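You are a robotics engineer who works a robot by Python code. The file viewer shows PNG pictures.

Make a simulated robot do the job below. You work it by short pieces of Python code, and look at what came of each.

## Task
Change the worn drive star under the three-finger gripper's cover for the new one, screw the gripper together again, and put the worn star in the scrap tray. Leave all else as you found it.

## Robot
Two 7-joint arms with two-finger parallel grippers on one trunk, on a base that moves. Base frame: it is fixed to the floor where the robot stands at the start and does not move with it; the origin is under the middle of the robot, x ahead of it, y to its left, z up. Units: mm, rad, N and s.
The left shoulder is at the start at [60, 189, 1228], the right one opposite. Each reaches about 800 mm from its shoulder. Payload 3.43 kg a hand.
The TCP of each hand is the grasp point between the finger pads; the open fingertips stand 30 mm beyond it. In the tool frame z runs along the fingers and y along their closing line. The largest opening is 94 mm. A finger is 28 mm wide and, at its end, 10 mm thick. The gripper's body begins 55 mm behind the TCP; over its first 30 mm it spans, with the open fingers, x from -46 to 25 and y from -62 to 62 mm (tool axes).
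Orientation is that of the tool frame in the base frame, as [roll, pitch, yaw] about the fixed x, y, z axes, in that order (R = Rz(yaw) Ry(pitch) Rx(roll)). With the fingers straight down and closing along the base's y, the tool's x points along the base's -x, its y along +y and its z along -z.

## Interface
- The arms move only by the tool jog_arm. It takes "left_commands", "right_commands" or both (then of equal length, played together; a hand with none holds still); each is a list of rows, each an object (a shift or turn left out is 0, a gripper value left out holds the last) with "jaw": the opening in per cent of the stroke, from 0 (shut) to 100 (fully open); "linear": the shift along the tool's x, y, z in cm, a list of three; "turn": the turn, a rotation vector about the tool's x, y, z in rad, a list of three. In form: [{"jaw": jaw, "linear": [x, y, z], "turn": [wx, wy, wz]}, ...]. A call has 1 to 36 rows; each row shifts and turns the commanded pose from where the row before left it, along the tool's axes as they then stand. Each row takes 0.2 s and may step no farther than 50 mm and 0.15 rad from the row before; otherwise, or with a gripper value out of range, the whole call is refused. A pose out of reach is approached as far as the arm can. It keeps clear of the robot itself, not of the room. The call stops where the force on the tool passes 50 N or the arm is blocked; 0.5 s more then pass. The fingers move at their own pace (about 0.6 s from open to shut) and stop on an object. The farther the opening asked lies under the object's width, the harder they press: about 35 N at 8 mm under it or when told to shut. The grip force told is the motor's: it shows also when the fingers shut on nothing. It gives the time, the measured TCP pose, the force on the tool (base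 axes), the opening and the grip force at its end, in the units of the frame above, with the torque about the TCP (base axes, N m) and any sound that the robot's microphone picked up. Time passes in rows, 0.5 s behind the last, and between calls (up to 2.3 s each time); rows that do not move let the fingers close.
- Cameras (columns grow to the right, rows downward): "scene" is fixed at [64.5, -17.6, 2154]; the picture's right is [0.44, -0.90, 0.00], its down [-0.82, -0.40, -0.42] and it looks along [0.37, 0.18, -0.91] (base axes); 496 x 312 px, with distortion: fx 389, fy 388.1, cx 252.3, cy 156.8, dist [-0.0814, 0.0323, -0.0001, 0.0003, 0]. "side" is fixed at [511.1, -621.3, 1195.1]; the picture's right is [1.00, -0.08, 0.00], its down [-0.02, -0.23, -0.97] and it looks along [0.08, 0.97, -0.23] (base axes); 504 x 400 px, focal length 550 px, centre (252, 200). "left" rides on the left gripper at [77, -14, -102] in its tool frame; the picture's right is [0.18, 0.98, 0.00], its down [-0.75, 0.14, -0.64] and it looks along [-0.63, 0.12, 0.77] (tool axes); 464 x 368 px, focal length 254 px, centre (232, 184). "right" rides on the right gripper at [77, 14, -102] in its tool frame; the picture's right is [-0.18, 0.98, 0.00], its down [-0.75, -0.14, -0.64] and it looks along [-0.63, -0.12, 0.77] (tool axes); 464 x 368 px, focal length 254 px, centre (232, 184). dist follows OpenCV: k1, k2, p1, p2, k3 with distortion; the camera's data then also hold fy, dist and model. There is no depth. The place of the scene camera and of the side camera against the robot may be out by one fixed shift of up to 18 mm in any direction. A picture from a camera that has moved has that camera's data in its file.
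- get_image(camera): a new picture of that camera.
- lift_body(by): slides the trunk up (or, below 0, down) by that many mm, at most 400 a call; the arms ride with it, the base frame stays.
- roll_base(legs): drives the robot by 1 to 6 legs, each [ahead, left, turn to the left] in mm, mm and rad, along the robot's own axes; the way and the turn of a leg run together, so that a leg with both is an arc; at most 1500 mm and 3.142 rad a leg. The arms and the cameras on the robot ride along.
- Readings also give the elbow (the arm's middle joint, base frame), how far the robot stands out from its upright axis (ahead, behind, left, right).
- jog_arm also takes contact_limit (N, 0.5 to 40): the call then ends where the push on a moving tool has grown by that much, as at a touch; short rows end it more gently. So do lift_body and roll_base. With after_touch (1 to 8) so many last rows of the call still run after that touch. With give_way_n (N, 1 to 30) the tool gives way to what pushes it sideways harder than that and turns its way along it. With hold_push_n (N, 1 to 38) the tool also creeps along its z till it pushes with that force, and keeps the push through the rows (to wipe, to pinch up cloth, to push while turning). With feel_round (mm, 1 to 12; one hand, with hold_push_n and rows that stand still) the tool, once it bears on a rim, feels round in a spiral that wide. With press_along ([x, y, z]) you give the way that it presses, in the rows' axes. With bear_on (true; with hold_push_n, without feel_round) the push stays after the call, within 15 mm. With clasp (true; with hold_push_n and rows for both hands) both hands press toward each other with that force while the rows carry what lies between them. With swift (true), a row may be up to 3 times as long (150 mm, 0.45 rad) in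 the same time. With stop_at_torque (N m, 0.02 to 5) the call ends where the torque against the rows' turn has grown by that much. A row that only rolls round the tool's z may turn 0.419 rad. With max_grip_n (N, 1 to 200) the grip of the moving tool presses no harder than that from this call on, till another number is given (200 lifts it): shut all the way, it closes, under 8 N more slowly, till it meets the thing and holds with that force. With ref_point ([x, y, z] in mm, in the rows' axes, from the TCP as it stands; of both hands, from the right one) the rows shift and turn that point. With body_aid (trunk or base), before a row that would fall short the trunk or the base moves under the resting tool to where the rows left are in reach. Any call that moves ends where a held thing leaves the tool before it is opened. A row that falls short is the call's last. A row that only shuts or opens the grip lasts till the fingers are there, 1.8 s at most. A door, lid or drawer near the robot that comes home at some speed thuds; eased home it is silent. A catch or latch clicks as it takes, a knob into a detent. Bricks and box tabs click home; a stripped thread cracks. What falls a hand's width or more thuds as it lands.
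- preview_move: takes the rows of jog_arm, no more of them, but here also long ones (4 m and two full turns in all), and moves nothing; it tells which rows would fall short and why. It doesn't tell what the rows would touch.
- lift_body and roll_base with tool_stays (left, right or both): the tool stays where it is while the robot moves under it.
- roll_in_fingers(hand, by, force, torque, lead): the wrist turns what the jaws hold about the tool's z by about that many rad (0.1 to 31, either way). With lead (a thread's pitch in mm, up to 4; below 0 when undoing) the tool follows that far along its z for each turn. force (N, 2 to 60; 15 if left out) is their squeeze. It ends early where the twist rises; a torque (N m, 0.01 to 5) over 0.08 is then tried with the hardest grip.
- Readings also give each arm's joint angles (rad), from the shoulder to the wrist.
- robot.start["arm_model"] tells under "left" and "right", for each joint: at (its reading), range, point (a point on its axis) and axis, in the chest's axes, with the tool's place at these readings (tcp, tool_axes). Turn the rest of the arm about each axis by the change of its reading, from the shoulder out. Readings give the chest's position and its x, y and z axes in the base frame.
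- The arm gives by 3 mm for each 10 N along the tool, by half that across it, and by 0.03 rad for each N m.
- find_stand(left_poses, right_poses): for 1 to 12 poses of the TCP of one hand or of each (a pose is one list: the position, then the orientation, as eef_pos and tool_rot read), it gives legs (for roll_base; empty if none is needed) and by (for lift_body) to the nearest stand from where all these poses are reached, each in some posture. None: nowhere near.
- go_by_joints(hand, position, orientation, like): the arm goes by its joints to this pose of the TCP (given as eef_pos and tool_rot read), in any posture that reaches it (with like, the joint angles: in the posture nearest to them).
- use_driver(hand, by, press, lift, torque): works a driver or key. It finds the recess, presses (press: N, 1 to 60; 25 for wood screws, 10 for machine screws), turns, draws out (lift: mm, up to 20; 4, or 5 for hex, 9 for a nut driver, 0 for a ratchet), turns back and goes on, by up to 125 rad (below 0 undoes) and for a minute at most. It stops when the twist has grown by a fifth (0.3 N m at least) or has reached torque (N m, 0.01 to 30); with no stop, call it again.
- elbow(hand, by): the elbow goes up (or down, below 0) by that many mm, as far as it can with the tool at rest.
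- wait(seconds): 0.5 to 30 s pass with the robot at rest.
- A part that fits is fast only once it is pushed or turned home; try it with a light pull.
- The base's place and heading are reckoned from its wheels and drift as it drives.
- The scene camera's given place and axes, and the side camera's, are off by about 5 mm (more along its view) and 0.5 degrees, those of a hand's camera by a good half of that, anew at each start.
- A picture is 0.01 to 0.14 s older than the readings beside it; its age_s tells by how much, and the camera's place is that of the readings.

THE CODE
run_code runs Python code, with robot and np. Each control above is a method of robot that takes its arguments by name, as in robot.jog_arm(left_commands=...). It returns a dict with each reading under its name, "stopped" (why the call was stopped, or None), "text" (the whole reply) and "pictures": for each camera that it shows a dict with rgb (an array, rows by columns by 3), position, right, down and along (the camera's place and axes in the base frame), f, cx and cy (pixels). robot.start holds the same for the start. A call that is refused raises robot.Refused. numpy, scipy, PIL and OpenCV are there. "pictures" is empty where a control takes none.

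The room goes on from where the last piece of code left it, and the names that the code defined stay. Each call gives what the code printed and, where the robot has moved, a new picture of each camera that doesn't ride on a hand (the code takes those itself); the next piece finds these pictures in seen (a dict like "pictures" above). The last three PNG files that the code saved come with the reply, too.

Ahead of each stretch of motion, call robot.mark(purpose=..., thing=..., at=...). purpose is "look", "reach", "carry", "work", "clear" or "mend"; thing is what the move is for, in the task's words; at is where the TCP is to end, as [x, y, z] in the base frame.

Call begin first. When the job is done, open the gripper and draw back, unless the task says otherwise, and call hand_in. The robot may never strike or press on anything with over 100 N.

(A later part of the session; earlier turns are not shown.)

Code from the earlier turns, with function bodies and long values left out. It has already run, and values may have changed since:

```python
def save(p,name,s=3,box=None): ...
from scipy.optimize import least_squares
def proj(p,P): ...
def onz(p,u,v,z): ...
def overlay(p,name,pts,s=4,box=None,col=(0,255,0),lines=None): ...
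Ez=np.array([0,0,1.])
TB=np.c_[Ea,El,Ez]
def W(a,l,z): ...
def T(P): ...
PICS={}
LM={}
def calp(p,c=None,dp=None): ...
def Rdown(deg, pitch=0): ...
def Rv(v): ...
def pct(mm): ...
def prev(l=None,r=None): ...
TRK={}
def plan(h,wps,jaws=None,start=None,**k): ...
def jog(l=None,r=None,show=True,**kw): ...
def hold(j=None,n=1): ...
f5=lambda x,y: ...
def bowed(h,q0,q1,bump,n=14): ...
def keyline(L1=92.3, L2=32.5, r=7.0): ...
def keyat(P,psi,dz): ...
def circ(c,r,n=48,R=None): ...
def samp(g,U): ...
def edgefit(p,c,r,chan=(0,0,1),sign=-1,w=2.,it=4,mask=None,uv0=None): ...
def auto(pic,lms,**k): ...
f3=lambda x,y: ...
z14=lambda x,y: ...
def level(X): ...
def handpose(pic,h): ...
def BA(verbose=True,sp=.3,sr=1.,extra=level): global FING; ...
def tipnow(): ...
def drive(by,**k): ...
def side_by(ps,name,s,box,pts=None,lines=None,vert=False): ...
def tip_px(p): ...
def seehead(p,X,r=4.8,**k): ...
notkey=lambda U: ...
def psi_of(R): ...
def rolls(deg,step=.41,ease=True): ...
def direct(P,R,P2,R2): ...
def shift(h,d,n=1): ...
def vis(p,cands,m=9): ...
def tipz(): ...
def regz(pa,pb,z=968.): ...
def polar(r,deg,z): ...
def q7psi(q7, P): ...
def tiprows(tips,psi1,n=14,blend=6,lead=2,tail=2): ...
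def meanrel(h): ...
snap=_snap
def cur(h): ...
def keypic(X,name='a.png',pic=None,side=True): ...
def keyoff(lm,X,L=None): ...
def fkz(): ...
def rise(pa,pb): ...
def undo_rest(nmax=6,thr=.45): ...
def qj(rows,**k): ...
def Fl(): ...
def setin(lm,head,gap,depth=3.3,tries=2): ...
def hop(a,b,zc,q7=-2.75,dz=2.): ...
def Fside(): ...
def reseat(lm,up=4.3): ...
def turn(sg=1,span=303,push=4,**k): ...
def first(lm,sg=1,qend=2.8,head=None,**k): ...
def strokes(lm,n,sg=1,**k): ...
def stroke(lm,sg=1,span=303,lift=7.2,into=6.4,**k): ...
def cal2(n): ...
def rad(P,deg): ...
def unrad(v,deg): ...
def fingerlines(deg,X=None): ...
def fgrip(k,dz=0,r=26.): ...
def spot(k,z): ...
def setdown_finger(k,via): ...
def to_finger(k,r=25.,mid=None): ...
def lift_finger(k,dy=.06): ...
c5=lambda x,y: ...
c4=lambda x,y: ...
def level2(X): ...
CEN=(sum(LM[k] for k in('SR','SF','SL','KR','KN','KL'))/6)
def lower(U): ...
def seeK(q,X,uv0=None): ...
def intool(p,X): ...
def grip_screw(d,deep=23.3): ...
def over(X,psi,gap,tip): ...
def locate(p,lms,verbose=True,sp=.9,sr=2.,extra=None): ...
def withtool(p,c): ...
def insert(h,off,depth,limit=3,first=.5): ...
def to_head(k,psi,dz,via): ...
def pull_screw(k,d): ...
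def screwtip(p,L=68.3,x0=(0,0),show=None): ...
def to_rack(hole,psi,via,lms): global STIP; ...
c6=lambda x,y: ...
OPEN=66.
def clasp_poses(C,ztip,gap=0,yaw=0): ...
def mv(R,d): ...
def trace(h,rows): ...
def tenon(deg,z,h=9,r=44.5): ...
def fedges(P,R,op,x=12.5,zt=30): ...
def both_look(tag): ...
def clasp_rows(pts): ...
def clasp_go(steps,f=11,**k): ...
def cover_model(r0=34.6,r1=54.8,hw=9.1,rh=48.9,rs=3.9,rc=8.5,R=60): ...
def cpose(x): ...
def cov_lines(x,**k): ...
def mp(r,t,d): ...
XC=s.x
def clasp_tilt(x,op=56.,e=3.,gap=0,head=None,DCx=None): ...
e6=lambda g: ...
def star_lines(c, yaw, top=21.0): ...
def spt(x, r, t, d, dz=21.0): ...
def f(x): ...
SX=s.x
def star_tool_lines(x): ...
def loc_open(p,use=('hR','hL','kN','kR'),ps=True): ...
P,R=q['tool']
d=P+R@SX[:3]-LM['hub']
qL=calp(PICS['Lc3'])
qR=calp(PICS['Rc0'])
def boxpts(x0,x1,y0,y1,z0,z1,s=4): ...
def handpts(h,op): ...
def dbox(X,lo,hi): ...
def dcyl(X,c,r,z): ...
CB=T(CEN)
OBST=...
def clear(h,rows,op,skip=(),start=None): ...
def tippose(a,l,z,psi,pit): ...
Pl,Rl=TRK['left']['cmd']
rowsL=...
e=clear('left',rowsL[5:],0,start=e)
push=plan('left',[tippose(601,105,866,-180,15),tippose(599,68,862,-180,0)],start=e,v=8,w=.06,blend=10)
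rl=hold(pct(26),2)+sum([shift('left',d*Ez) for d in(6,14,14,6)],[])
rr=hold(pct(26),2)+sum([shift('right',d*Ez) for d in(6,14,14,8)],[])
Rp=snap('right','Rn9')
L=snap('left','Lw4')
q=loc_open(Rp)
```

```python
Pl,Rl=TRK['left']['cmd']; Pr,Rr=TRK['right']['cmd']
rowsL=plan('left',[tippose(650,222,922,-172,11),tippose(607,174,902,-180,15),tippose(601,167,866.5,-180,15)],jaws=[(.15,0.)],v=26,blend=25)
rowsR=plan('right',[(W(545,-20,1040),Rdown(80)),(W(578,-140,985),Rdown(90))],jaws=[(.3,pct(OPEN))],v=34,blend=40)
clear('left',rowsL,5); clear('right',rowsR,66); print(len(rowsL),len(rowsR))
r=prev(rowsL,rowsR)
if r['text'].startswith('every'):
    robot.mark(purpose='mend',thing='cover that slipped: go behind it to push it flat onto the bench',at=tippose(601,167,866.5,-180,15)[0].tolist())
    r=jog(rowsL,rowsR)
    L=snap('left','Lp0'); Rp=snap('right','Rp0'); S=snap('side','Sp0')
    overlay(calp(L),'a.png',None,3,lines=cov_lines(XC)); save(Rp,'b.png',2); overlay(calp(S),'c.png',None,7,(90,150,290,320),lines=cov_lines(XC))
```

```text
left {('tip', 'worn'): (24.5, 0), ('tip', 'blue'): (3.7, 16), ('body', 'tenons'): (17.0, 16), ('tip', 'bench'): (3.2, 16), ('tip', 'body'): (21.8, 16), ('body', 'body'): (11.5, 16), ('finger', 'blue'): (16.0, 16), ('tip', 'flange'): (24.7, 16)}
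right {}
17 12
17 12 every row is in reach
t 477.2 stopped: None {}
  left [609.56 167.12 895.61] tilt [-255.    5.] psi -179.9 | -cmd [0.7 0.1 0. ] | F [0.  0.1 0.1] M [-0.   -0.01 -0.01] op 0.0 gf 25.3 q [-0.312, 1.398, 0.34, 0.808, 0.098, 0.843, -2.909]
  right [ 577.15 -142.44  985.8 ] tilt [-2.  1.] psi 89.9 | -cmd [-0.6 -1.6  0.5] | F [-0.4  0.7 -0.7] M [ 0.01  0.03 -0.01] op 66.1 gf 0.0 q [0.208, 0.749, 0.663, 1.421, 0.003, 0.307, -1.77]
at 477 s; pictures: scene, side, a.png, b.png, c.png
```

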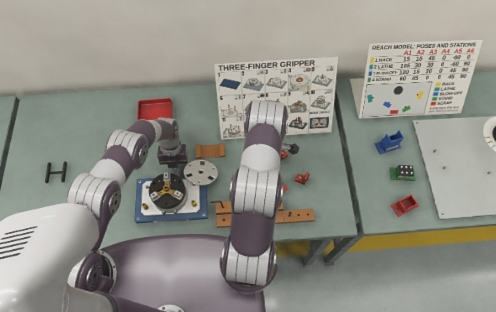

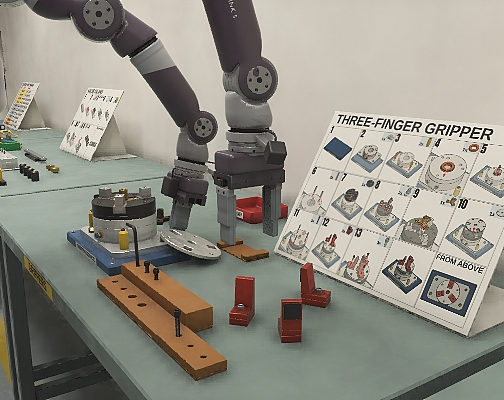

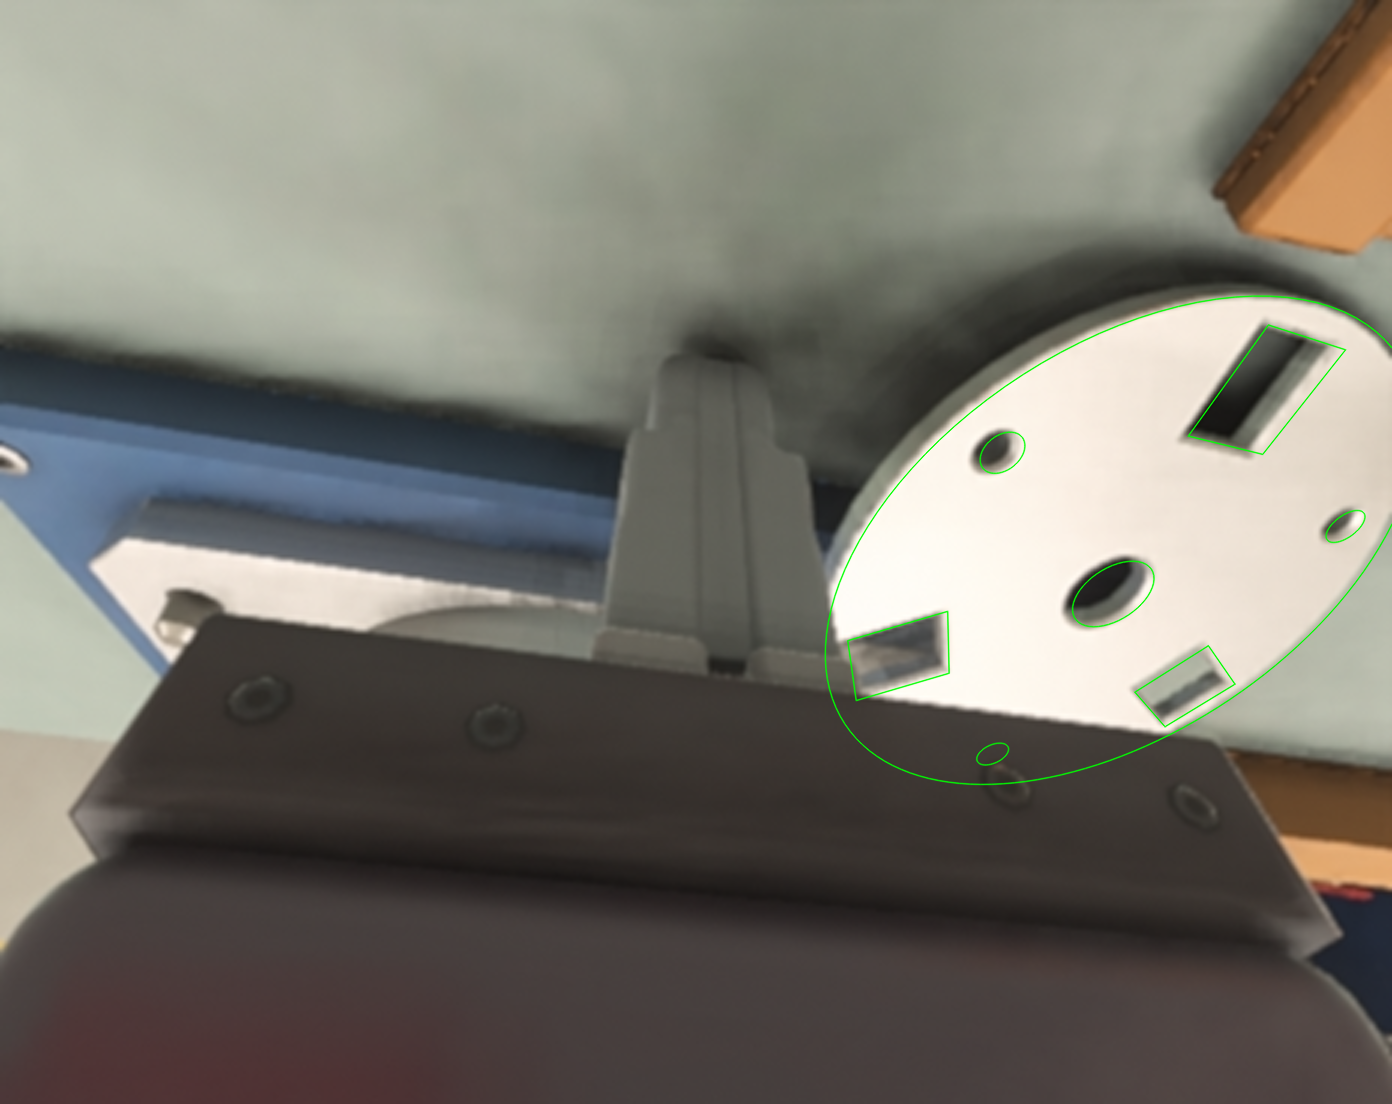

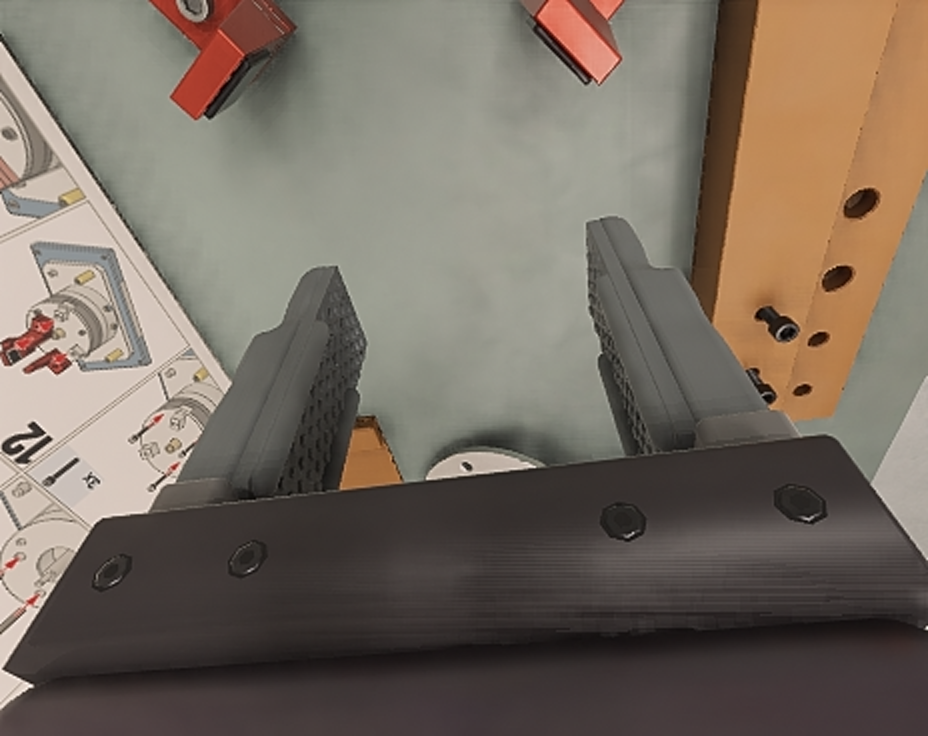

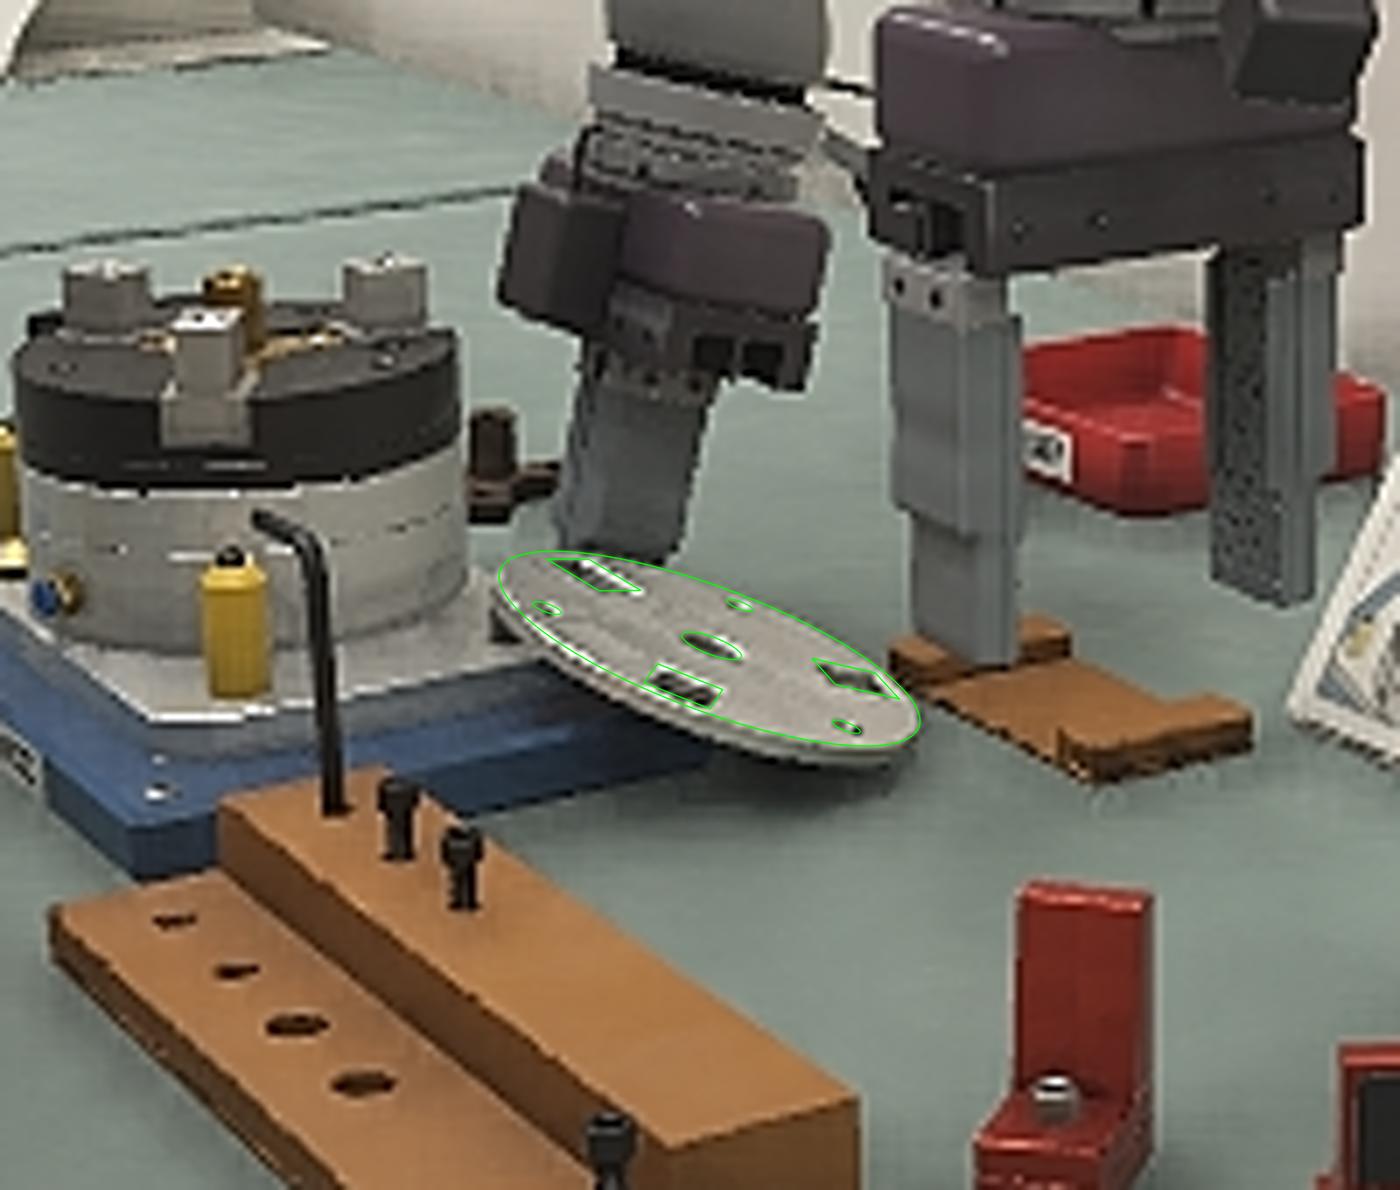

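```python
push=plan('left',[tippose(600.5,112,865.5,-180,15)],v=5.5)
robot.mark(purpose='mend',thing='cover that slipped: push it flat onto the bench',at=tippose(595,35,862,-180,0)[0].tolist())
r=jog(push,None,contact_limit=8)
L=snap('left','Lp1'); S=snap('side','Sp1'); C=snap('scene','Cp1')
save(L,'a.png',3); save(C,'b.png',9,(140,130,270,240)); save(S,'c.png',7,(90,150,290,320))
```

```text
t 480.0 stopped: None {}
  left [609.57 110.62 895.47] tilt [-254.    5.] psi -179.8 | -cmd [ 1.  -1.2  0.8] | F [ 1.   1.4 -0.2] M [-0.04 -0.    0.  ] op 0.0 gf 25.9 q [-0.419, 1.494, 0.257, 0.705, 0.122, 0.927, -2.815]
at 480 s; pictures: scene, side, a.png, b.png, c.png
```

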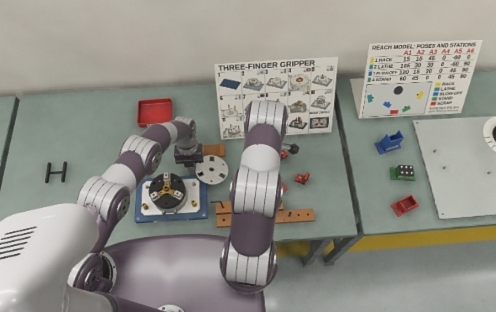

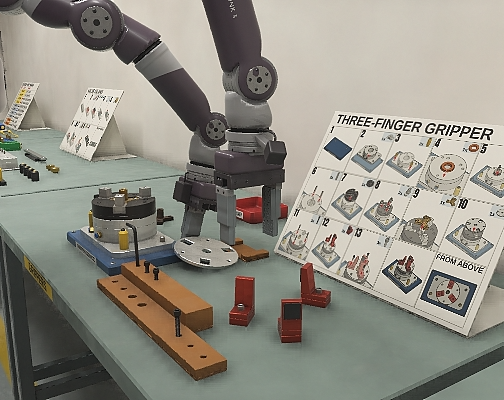

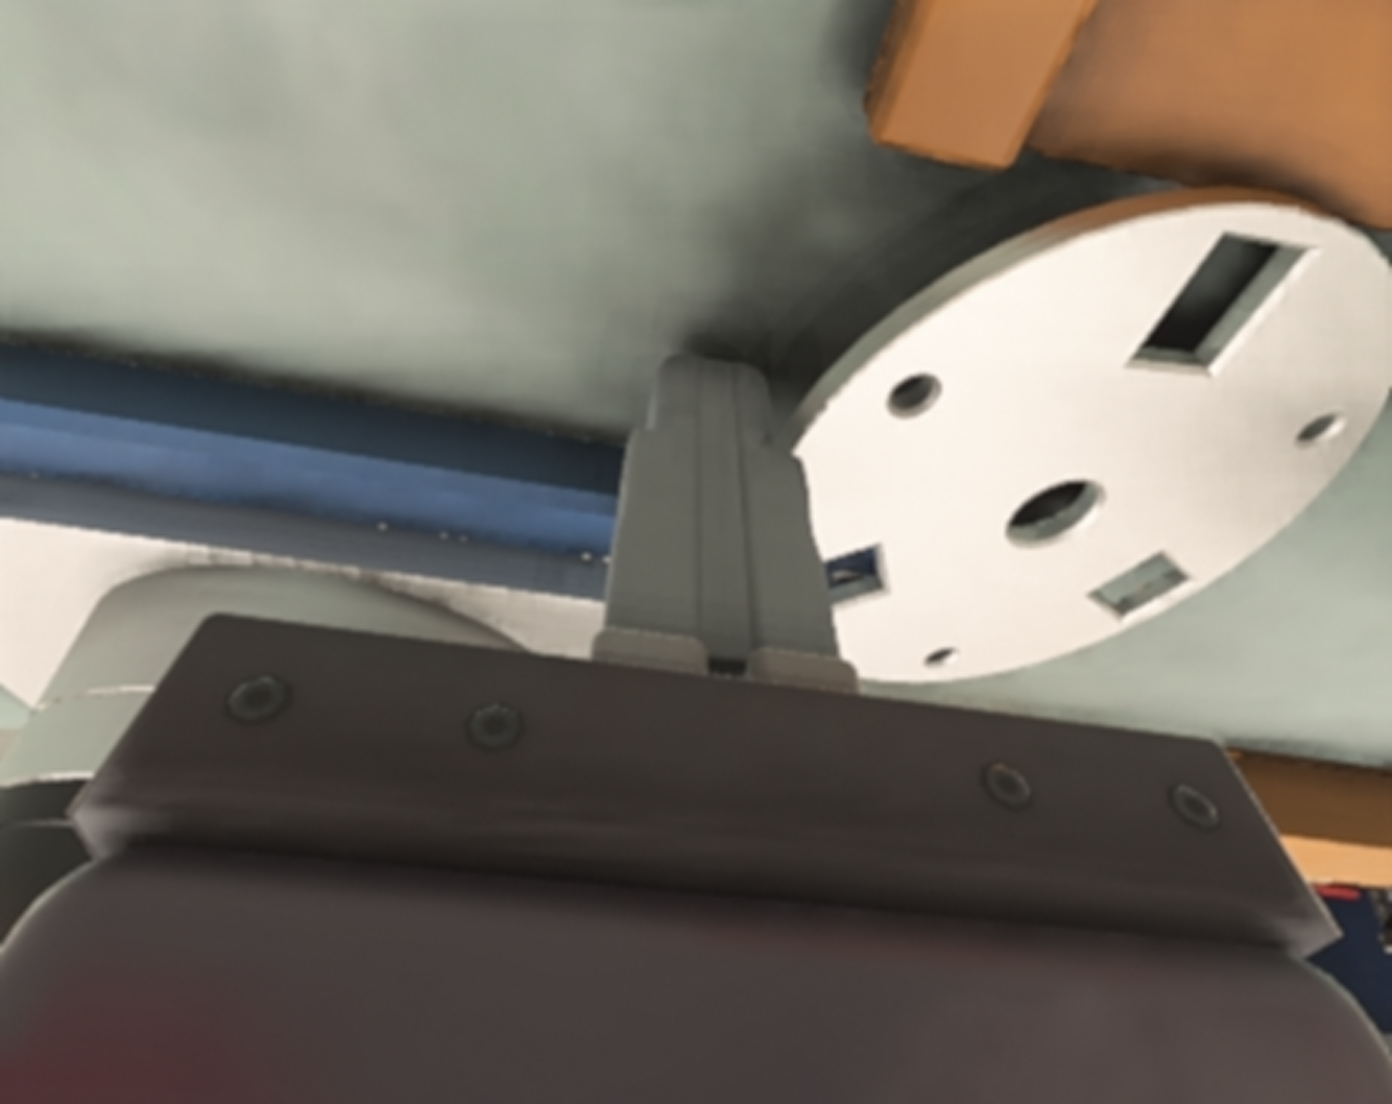

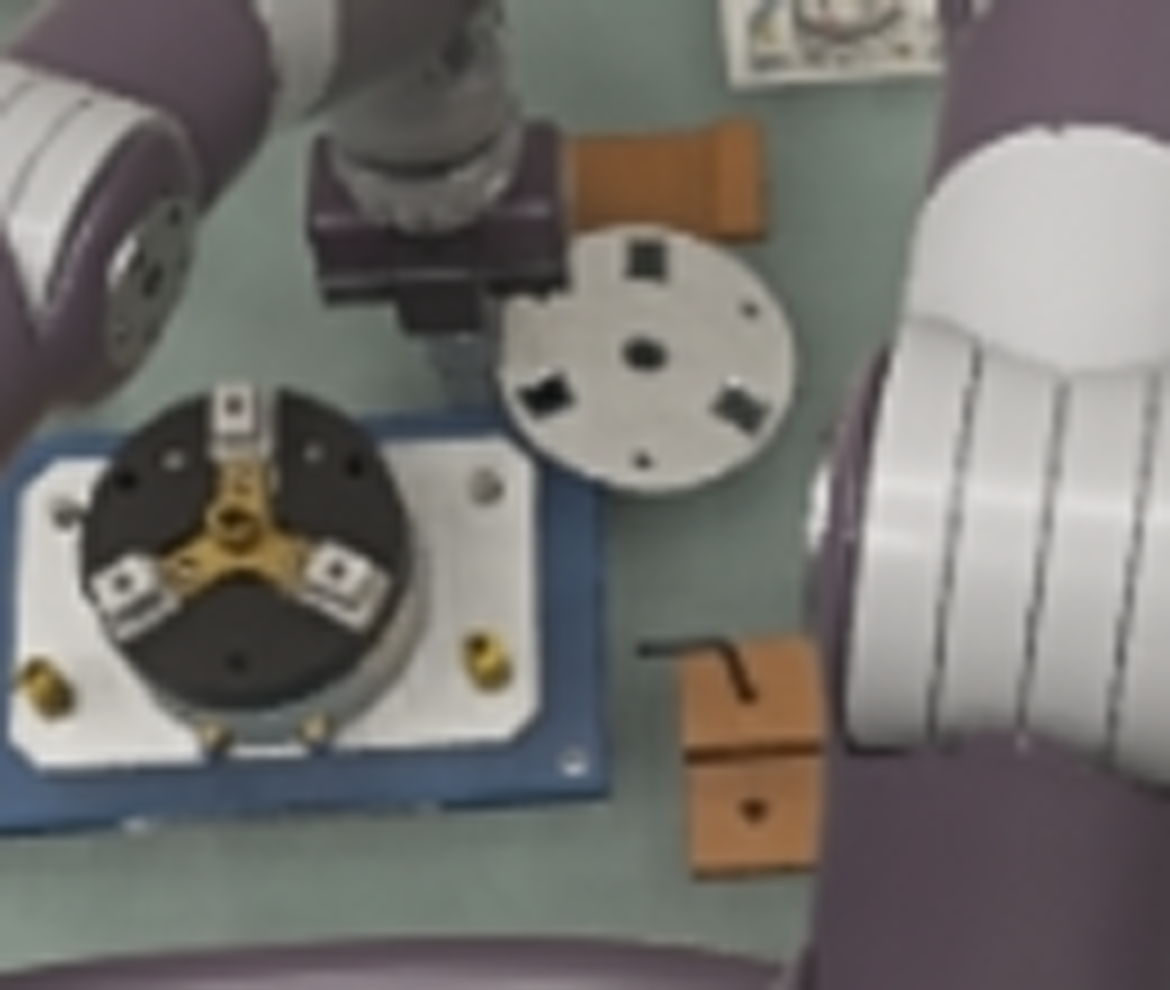

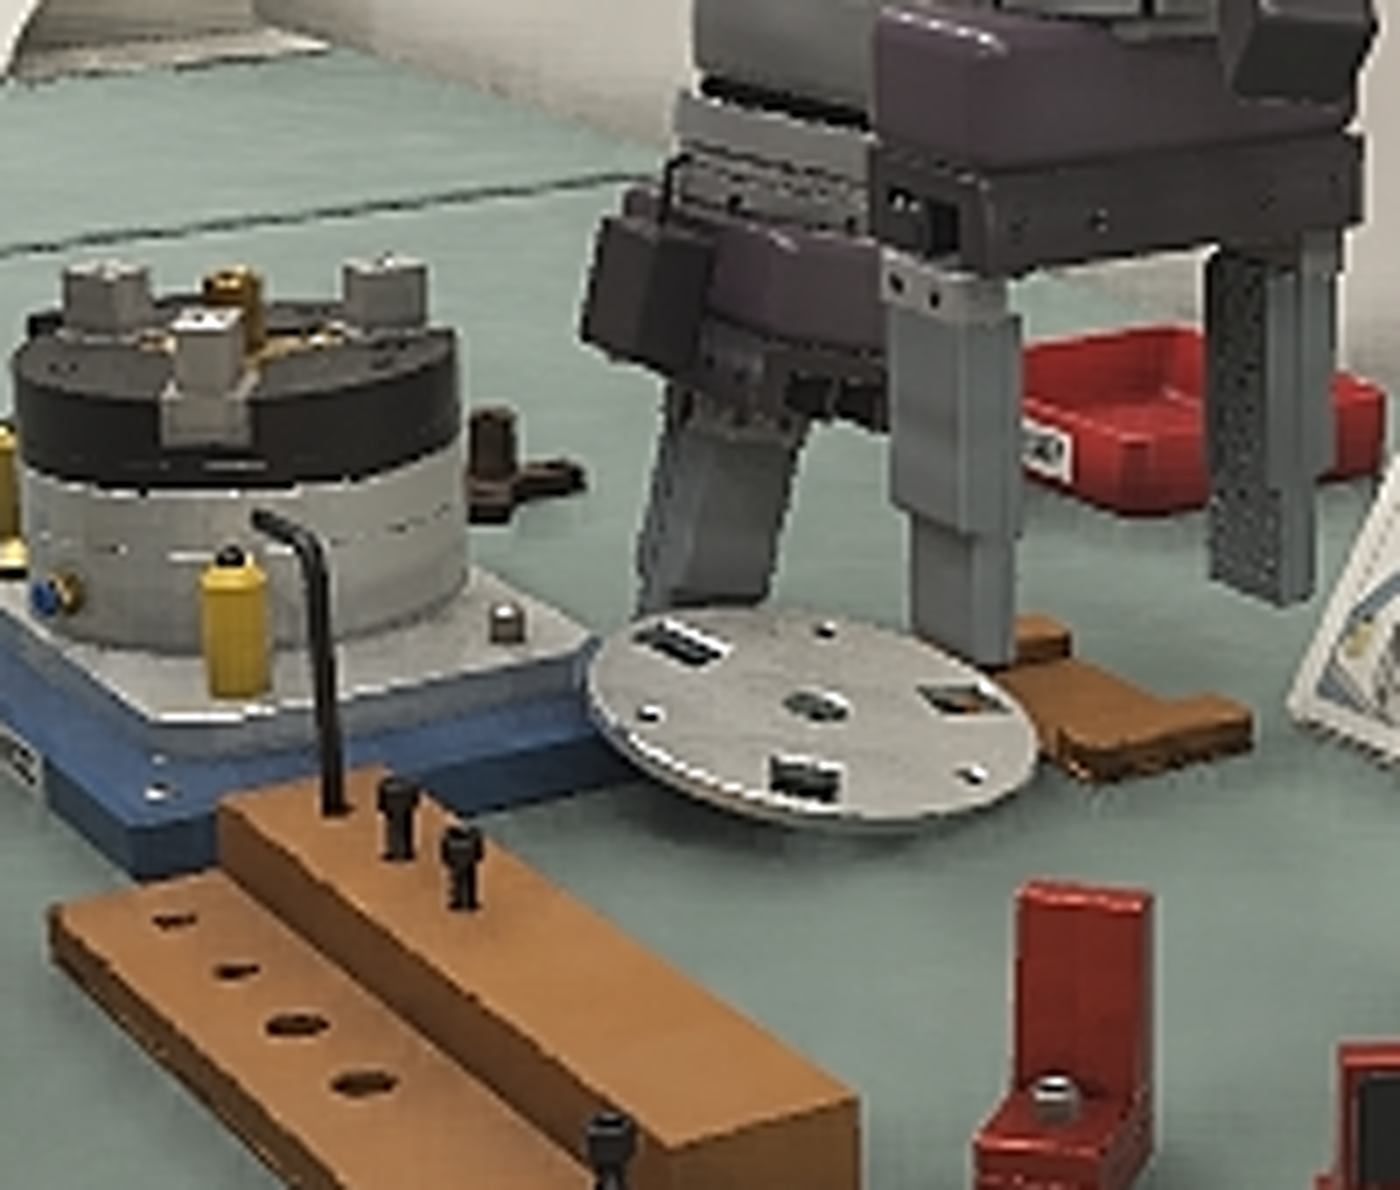

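```python
def fitcover(obs,x0,fixed=None):
    def f(x):
        P,R=cpose(x); o=[]
        for q,uv,m,sg in obs: o+=list((proj(q,P+R@m)[0]-np.array(uv))/sg)
        if fixed is not None: o+=[(x[i]-v)/s for i,v,s in fixed]
        return np.array(o)
    s=least_squares(f,x0,loss='soft_l1'); print(s.x[:3].round(2),np.degrees(s.x[3:]).round(2),'res',f(s.x).round(1)); return s.x
qL,qS,qC=[calp(PICS[k]) for k in('Lp1','Sp1','Cp1')]
obs=[(qL,np.array(uv)/3,m,.7) for uv,m in(((1057,513),mp(0,0,0)),((915,395),mp(48.9,0,60)),((1321,429),mp(48.9,0,300)),((941,657),mp(48.9,0,180)))]
obs+=[(qS,np.array(uv)/7+(90,150),m,.7) for uv,m in(((815,706),mp(0,0,0)),((826,631),mp(48.9,0,60)),((973,776),mp(48.9,0,300)),((650,713),mp(48.9,0,180)))]
XC=fitcover(obs,[600,40,880,.2,.1,0])
overlay(qL,'a.png',None,5,(230,30,464,240),lines=cov_lines(XC))
```

```text
[607.18  41.86 878.68] [11.61  7.05 -2.49] res [-0.7  0.5 -0.  -0.1 -0.3  0.1  0.3 -0.1  1.4 -0.   1.4  0.2  0.9 -0.1  0.7  0.5]
at 480 s; pictures: a.png
```

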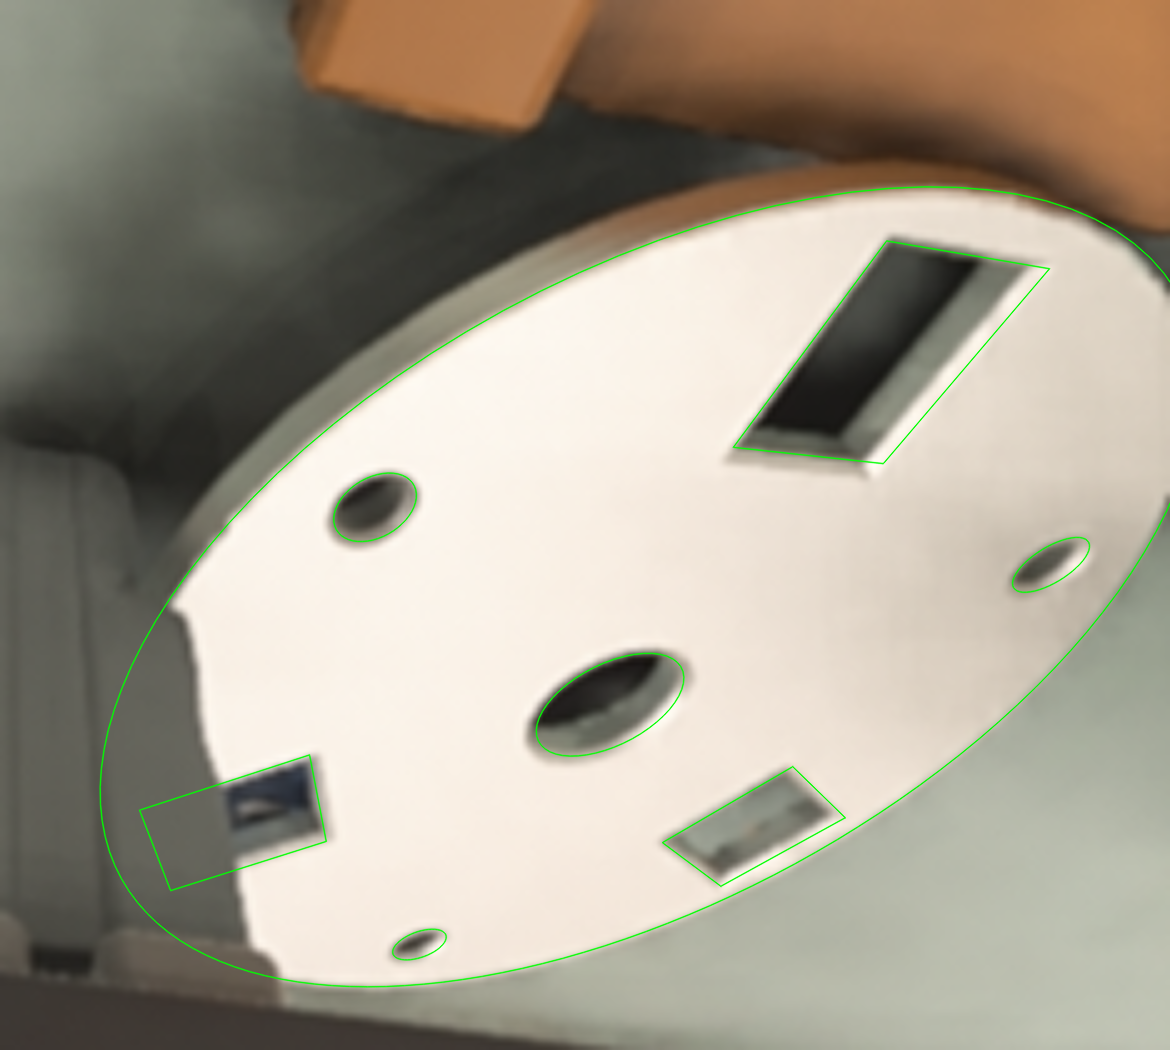

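```python
OBST['rest']=lambda X:np.minimum(np.minimum(dbox(X,(660,-7,800),(708,100,866)),dbox(X,(660,-7,800),(708,15,872.5))),dbox(X,(660,78,800),(708,100,872.5)))
Pc,Rc=cpose(XC)
def dcover(X):
    Y=(X@TB.T-Pc)@Rc; d=np.c_[np.hypot(Y[:,0],Y[:,1])-60,np.abs(Y[:,2]+3)-3]; return np.linalg.norm(np.clip(d,0,None),axis=1)+np.minimum(d.max(1),0)
OBST['cover']=dcover
swing=plan('left',[tippose(604,125,871,-176,12),tippose(634,124,878,-153,5),tippose(658,103,875.5,-130,0)],jaws=[(1.3,pct(16))],v=14,w=.13,blend=14)
e=clear('left',swing[:4],0); e=clear('left',swing[4:],16,start=e)
push=plan('left',[tippose(635,75.5,874.5,-130,0),tippose(622,57,866,-123,0)],start=e,v=6,w=.05,blend=10)
clear('left',push,16,start=e,skip=('cover',)); print(len(swing),len(push)); r=prev(swing+push,None)
if r['text'].startswith('every'):
    r=jog(swing,None); r=jog(push,None,contact_limit=7)
    L=snap('left','Lp2'); S=snap('side','Sp2'); C=snap('scene','Cp2')
    save(L,'a.png',3); save(C,'b.png',9,(140,130,270,240)); save(S,'c.png',7,(90,150,290,320))
```

```text
left {('tip', 'bench'): (3.7, 0), ('tip', 'blue'): (4.0, 0), ('tip', 'cover'): (2.3, 0), ('finger', 'blue'): (16.2, 0), ('finger', 'cover'): (-0.7, 0), ('body', 'body'): (5.1, 2), ('body', 'tenons'): (9.9, 2)}
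left {('tip', 'bench'): (15.2, 0), ('tip', 'rest'): (3.0, 4), ('tip', 'cover'): (2.1, 0), ('finger', 'cover'): (15.1, 0), ('body', 'body'): (8.3, 0), ('body', 'tenons'): (12.9, 0)}
left {('tip', 'bench'): (6.0, 11), ('tip', 'rest'): (2.0, 5), ('tip', 'blue'): (15.4, 11), ('finger', 'blue'): (12.7, 11)}
9 12
21 0 every row is in reach
t 482.1 stopped: None {}
  left [657.99 100.89 904.53] tilt [-4.  3.] psi -130.0 | -cmd [-0.1 -1.6 -1. ] | F [ 0.1 -1.   0.5] M [ 0.03 -0.02  0.  ] op 15.9 gf 0.1 q [-0.438, 1.428, 0.29, 0.738, -0.002, 0.689, -1.84]
t 485.2 stopped: None {}
  left [622.34  56.05 896.96] tilt [ 1. -2.] psi -122.7 | -cmd [ 0.1 -0.2  0.8] | F [ 0.1  0.5 -0.5] M [-0.01 -0.02  0.  ] op 15.9 gf 0.0 q [-0.548, 1.401, 0.33, 0.777, 0.003, 0.63, -1.607]
at 485 s; pictures: scene, side, a.png, b.png, c.png
```

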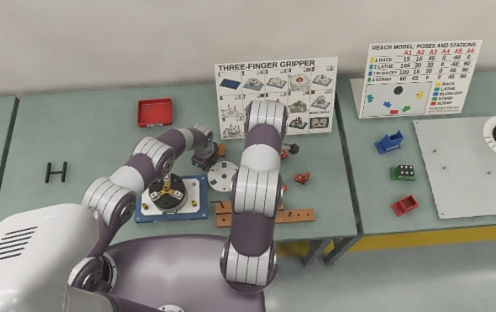

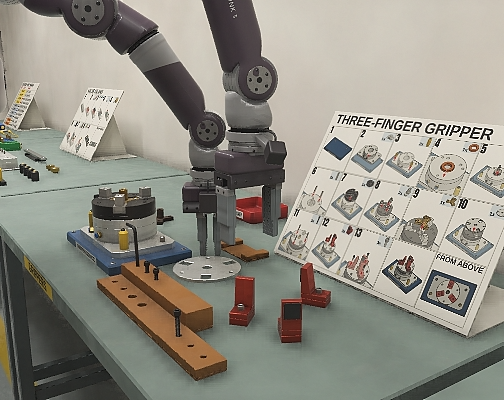

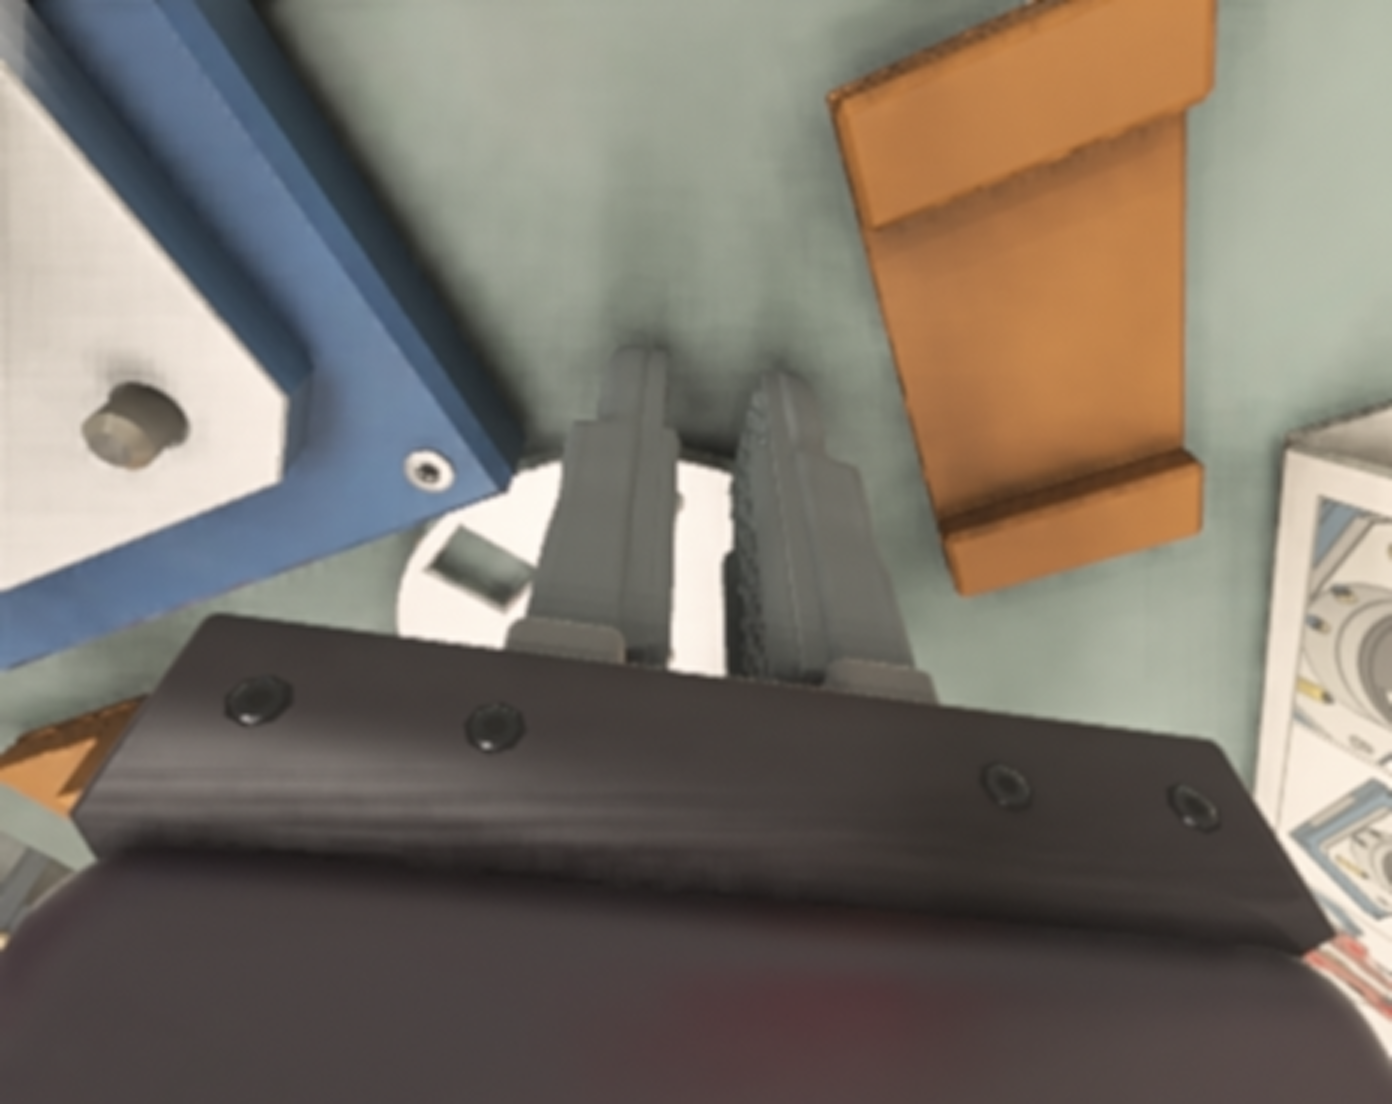

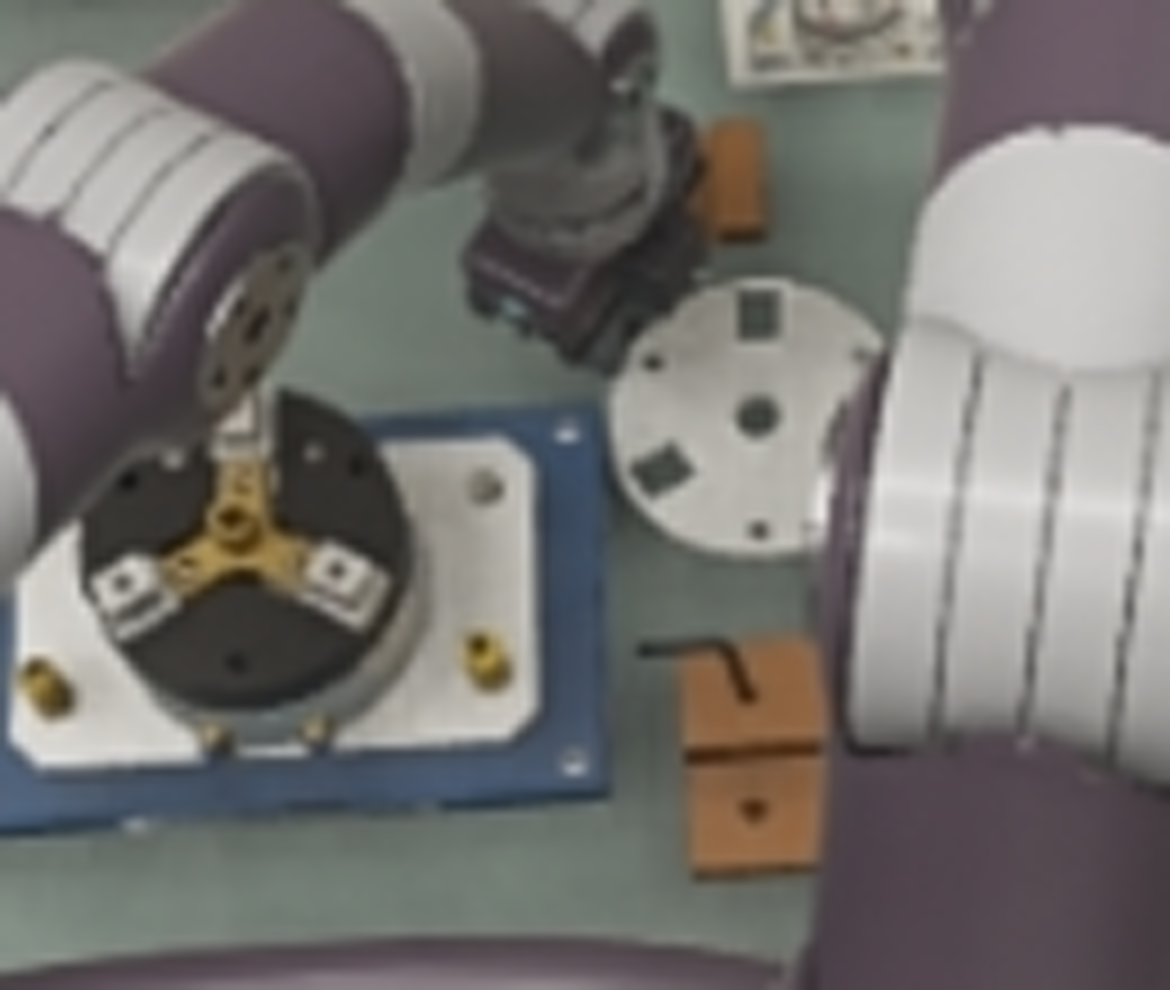

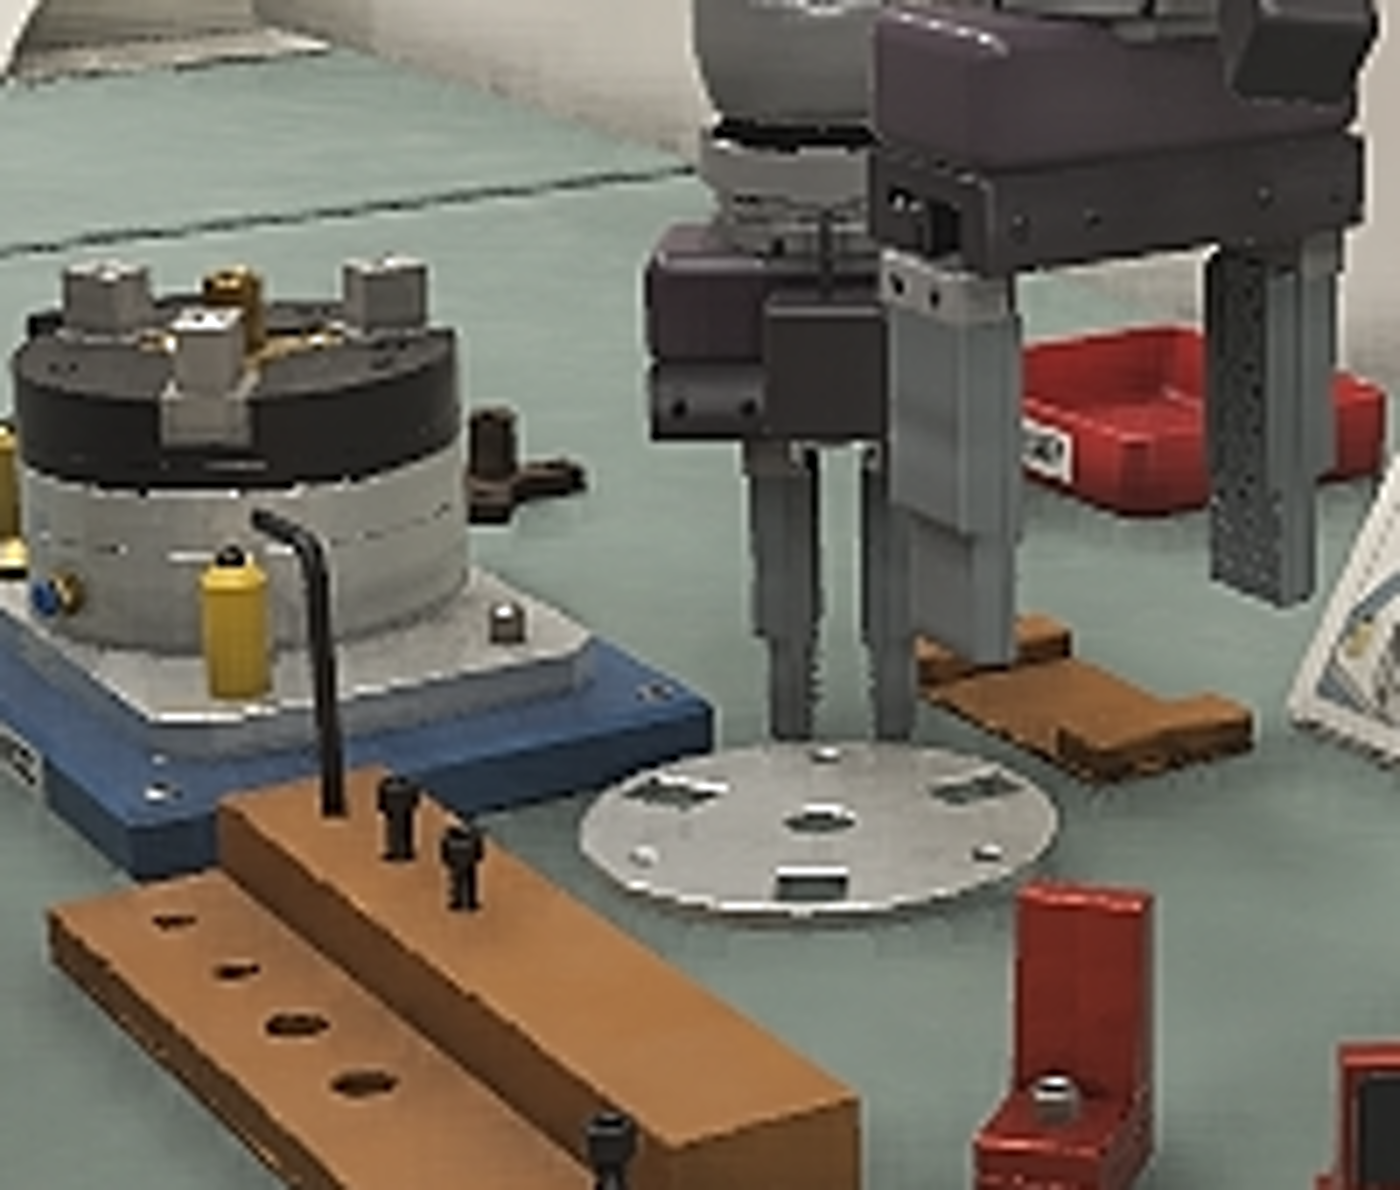

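```python
qL=locate(PICS['Lp2'],['p2']); qS,qC=[calp(PICS[k]) for k in('Sp2','Cp2')]
obs=[(qS,np.array(uv)/7+(90,150),m,.6) for uv,m in(((820,822),mp(0,0,0)),((826,755),mp(48.9,0,60)),((987,853),mp(48.9,0,300)),((641,857),mp(48.9,0,180)))]
obs+=[(qC,np.array(uv)/9+(140,130),m,1.) for uv,m in(((758,417),mp(0,0,0)),((654,361),mp(48.9,0,60)),((759,530),mp(48.9,0,180)))]
obs+=[(qL,np.array(uv)/3,m,.7) for uv,m in(((466,525),mp(54.8,-9.1,120)),((425,569),mp(54.8,9.1,120)),((507,611),mp(34.3,9.1,120)))]
XC=fitcover(obs,[585,-6,866,0,0,0],fixed=[(2,866,.1),(3,0,.001),(4,0,.001)]); Pc,Rc=cpose(XC)
overlay(qL,'a.png',None,6,(110,90,300,240),lines=cov_lines(XC))
OPEN=42.; HEAD=55.; DC=13.3+np.sqrt(60**2-(OPEN/2)**2); print(DC)
gl,gr=clasp_poses(Pc,861.2,3.,HEAD-90)
Pl,Rl=TRK['left']['cmd']; Pr,Rr=TRK['right']['cmd']
print(T(gl[0]),T(gr[0]),psi_of(gl[1]),psi_of(gr[1]))
clear('left',hold(),OPEN,start=gl); clear('right',hold(),OPEN,start=gr)
```

```text
locate [-0.06  0.79  0.05  0.52  0.03  0.18] res {'p2': 0.0}
[581.44  -1.94 865.98] [-0.  -0.  -2.6] res [-0.1 -0.8  0.9 -0.3 -0.  -0.5 -0.  -0.3 -0.  -0.2 -0.1 -0.1 -0.3 -0.  -0.1 -0.5  0.8  0.9 -1.9  0.3 -0.2 -0.  -0. ]
69.50498198558559
[623.03  57.46 891.2 ] [539.86 -61.33 891.2 ] -125.00000000000001 55.00000000000001
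left {('tip', 'bench'): (1.2, 0), ('tip', 'blue'): (4.9, 0), ('tip', 'rest'): (3.9, 0), ('tip', 'cover'): (3.4, 0), ('finger', 'blue'): (5.2, 0), ('finger', 'flange'): (24.7, 0), ('finger', 'rest'): (20.2, 0), ('finger', 'cover'): (20.3, 0)}
right {('tip', 'bench'): (1.2, 0), ('tip', 'cover'): (3.4, 0), ('finger', 'rack'): (22.9, 0), ('finger', 'cover'): (20.3, 0)}
at 485 s; pictures: a.png
```

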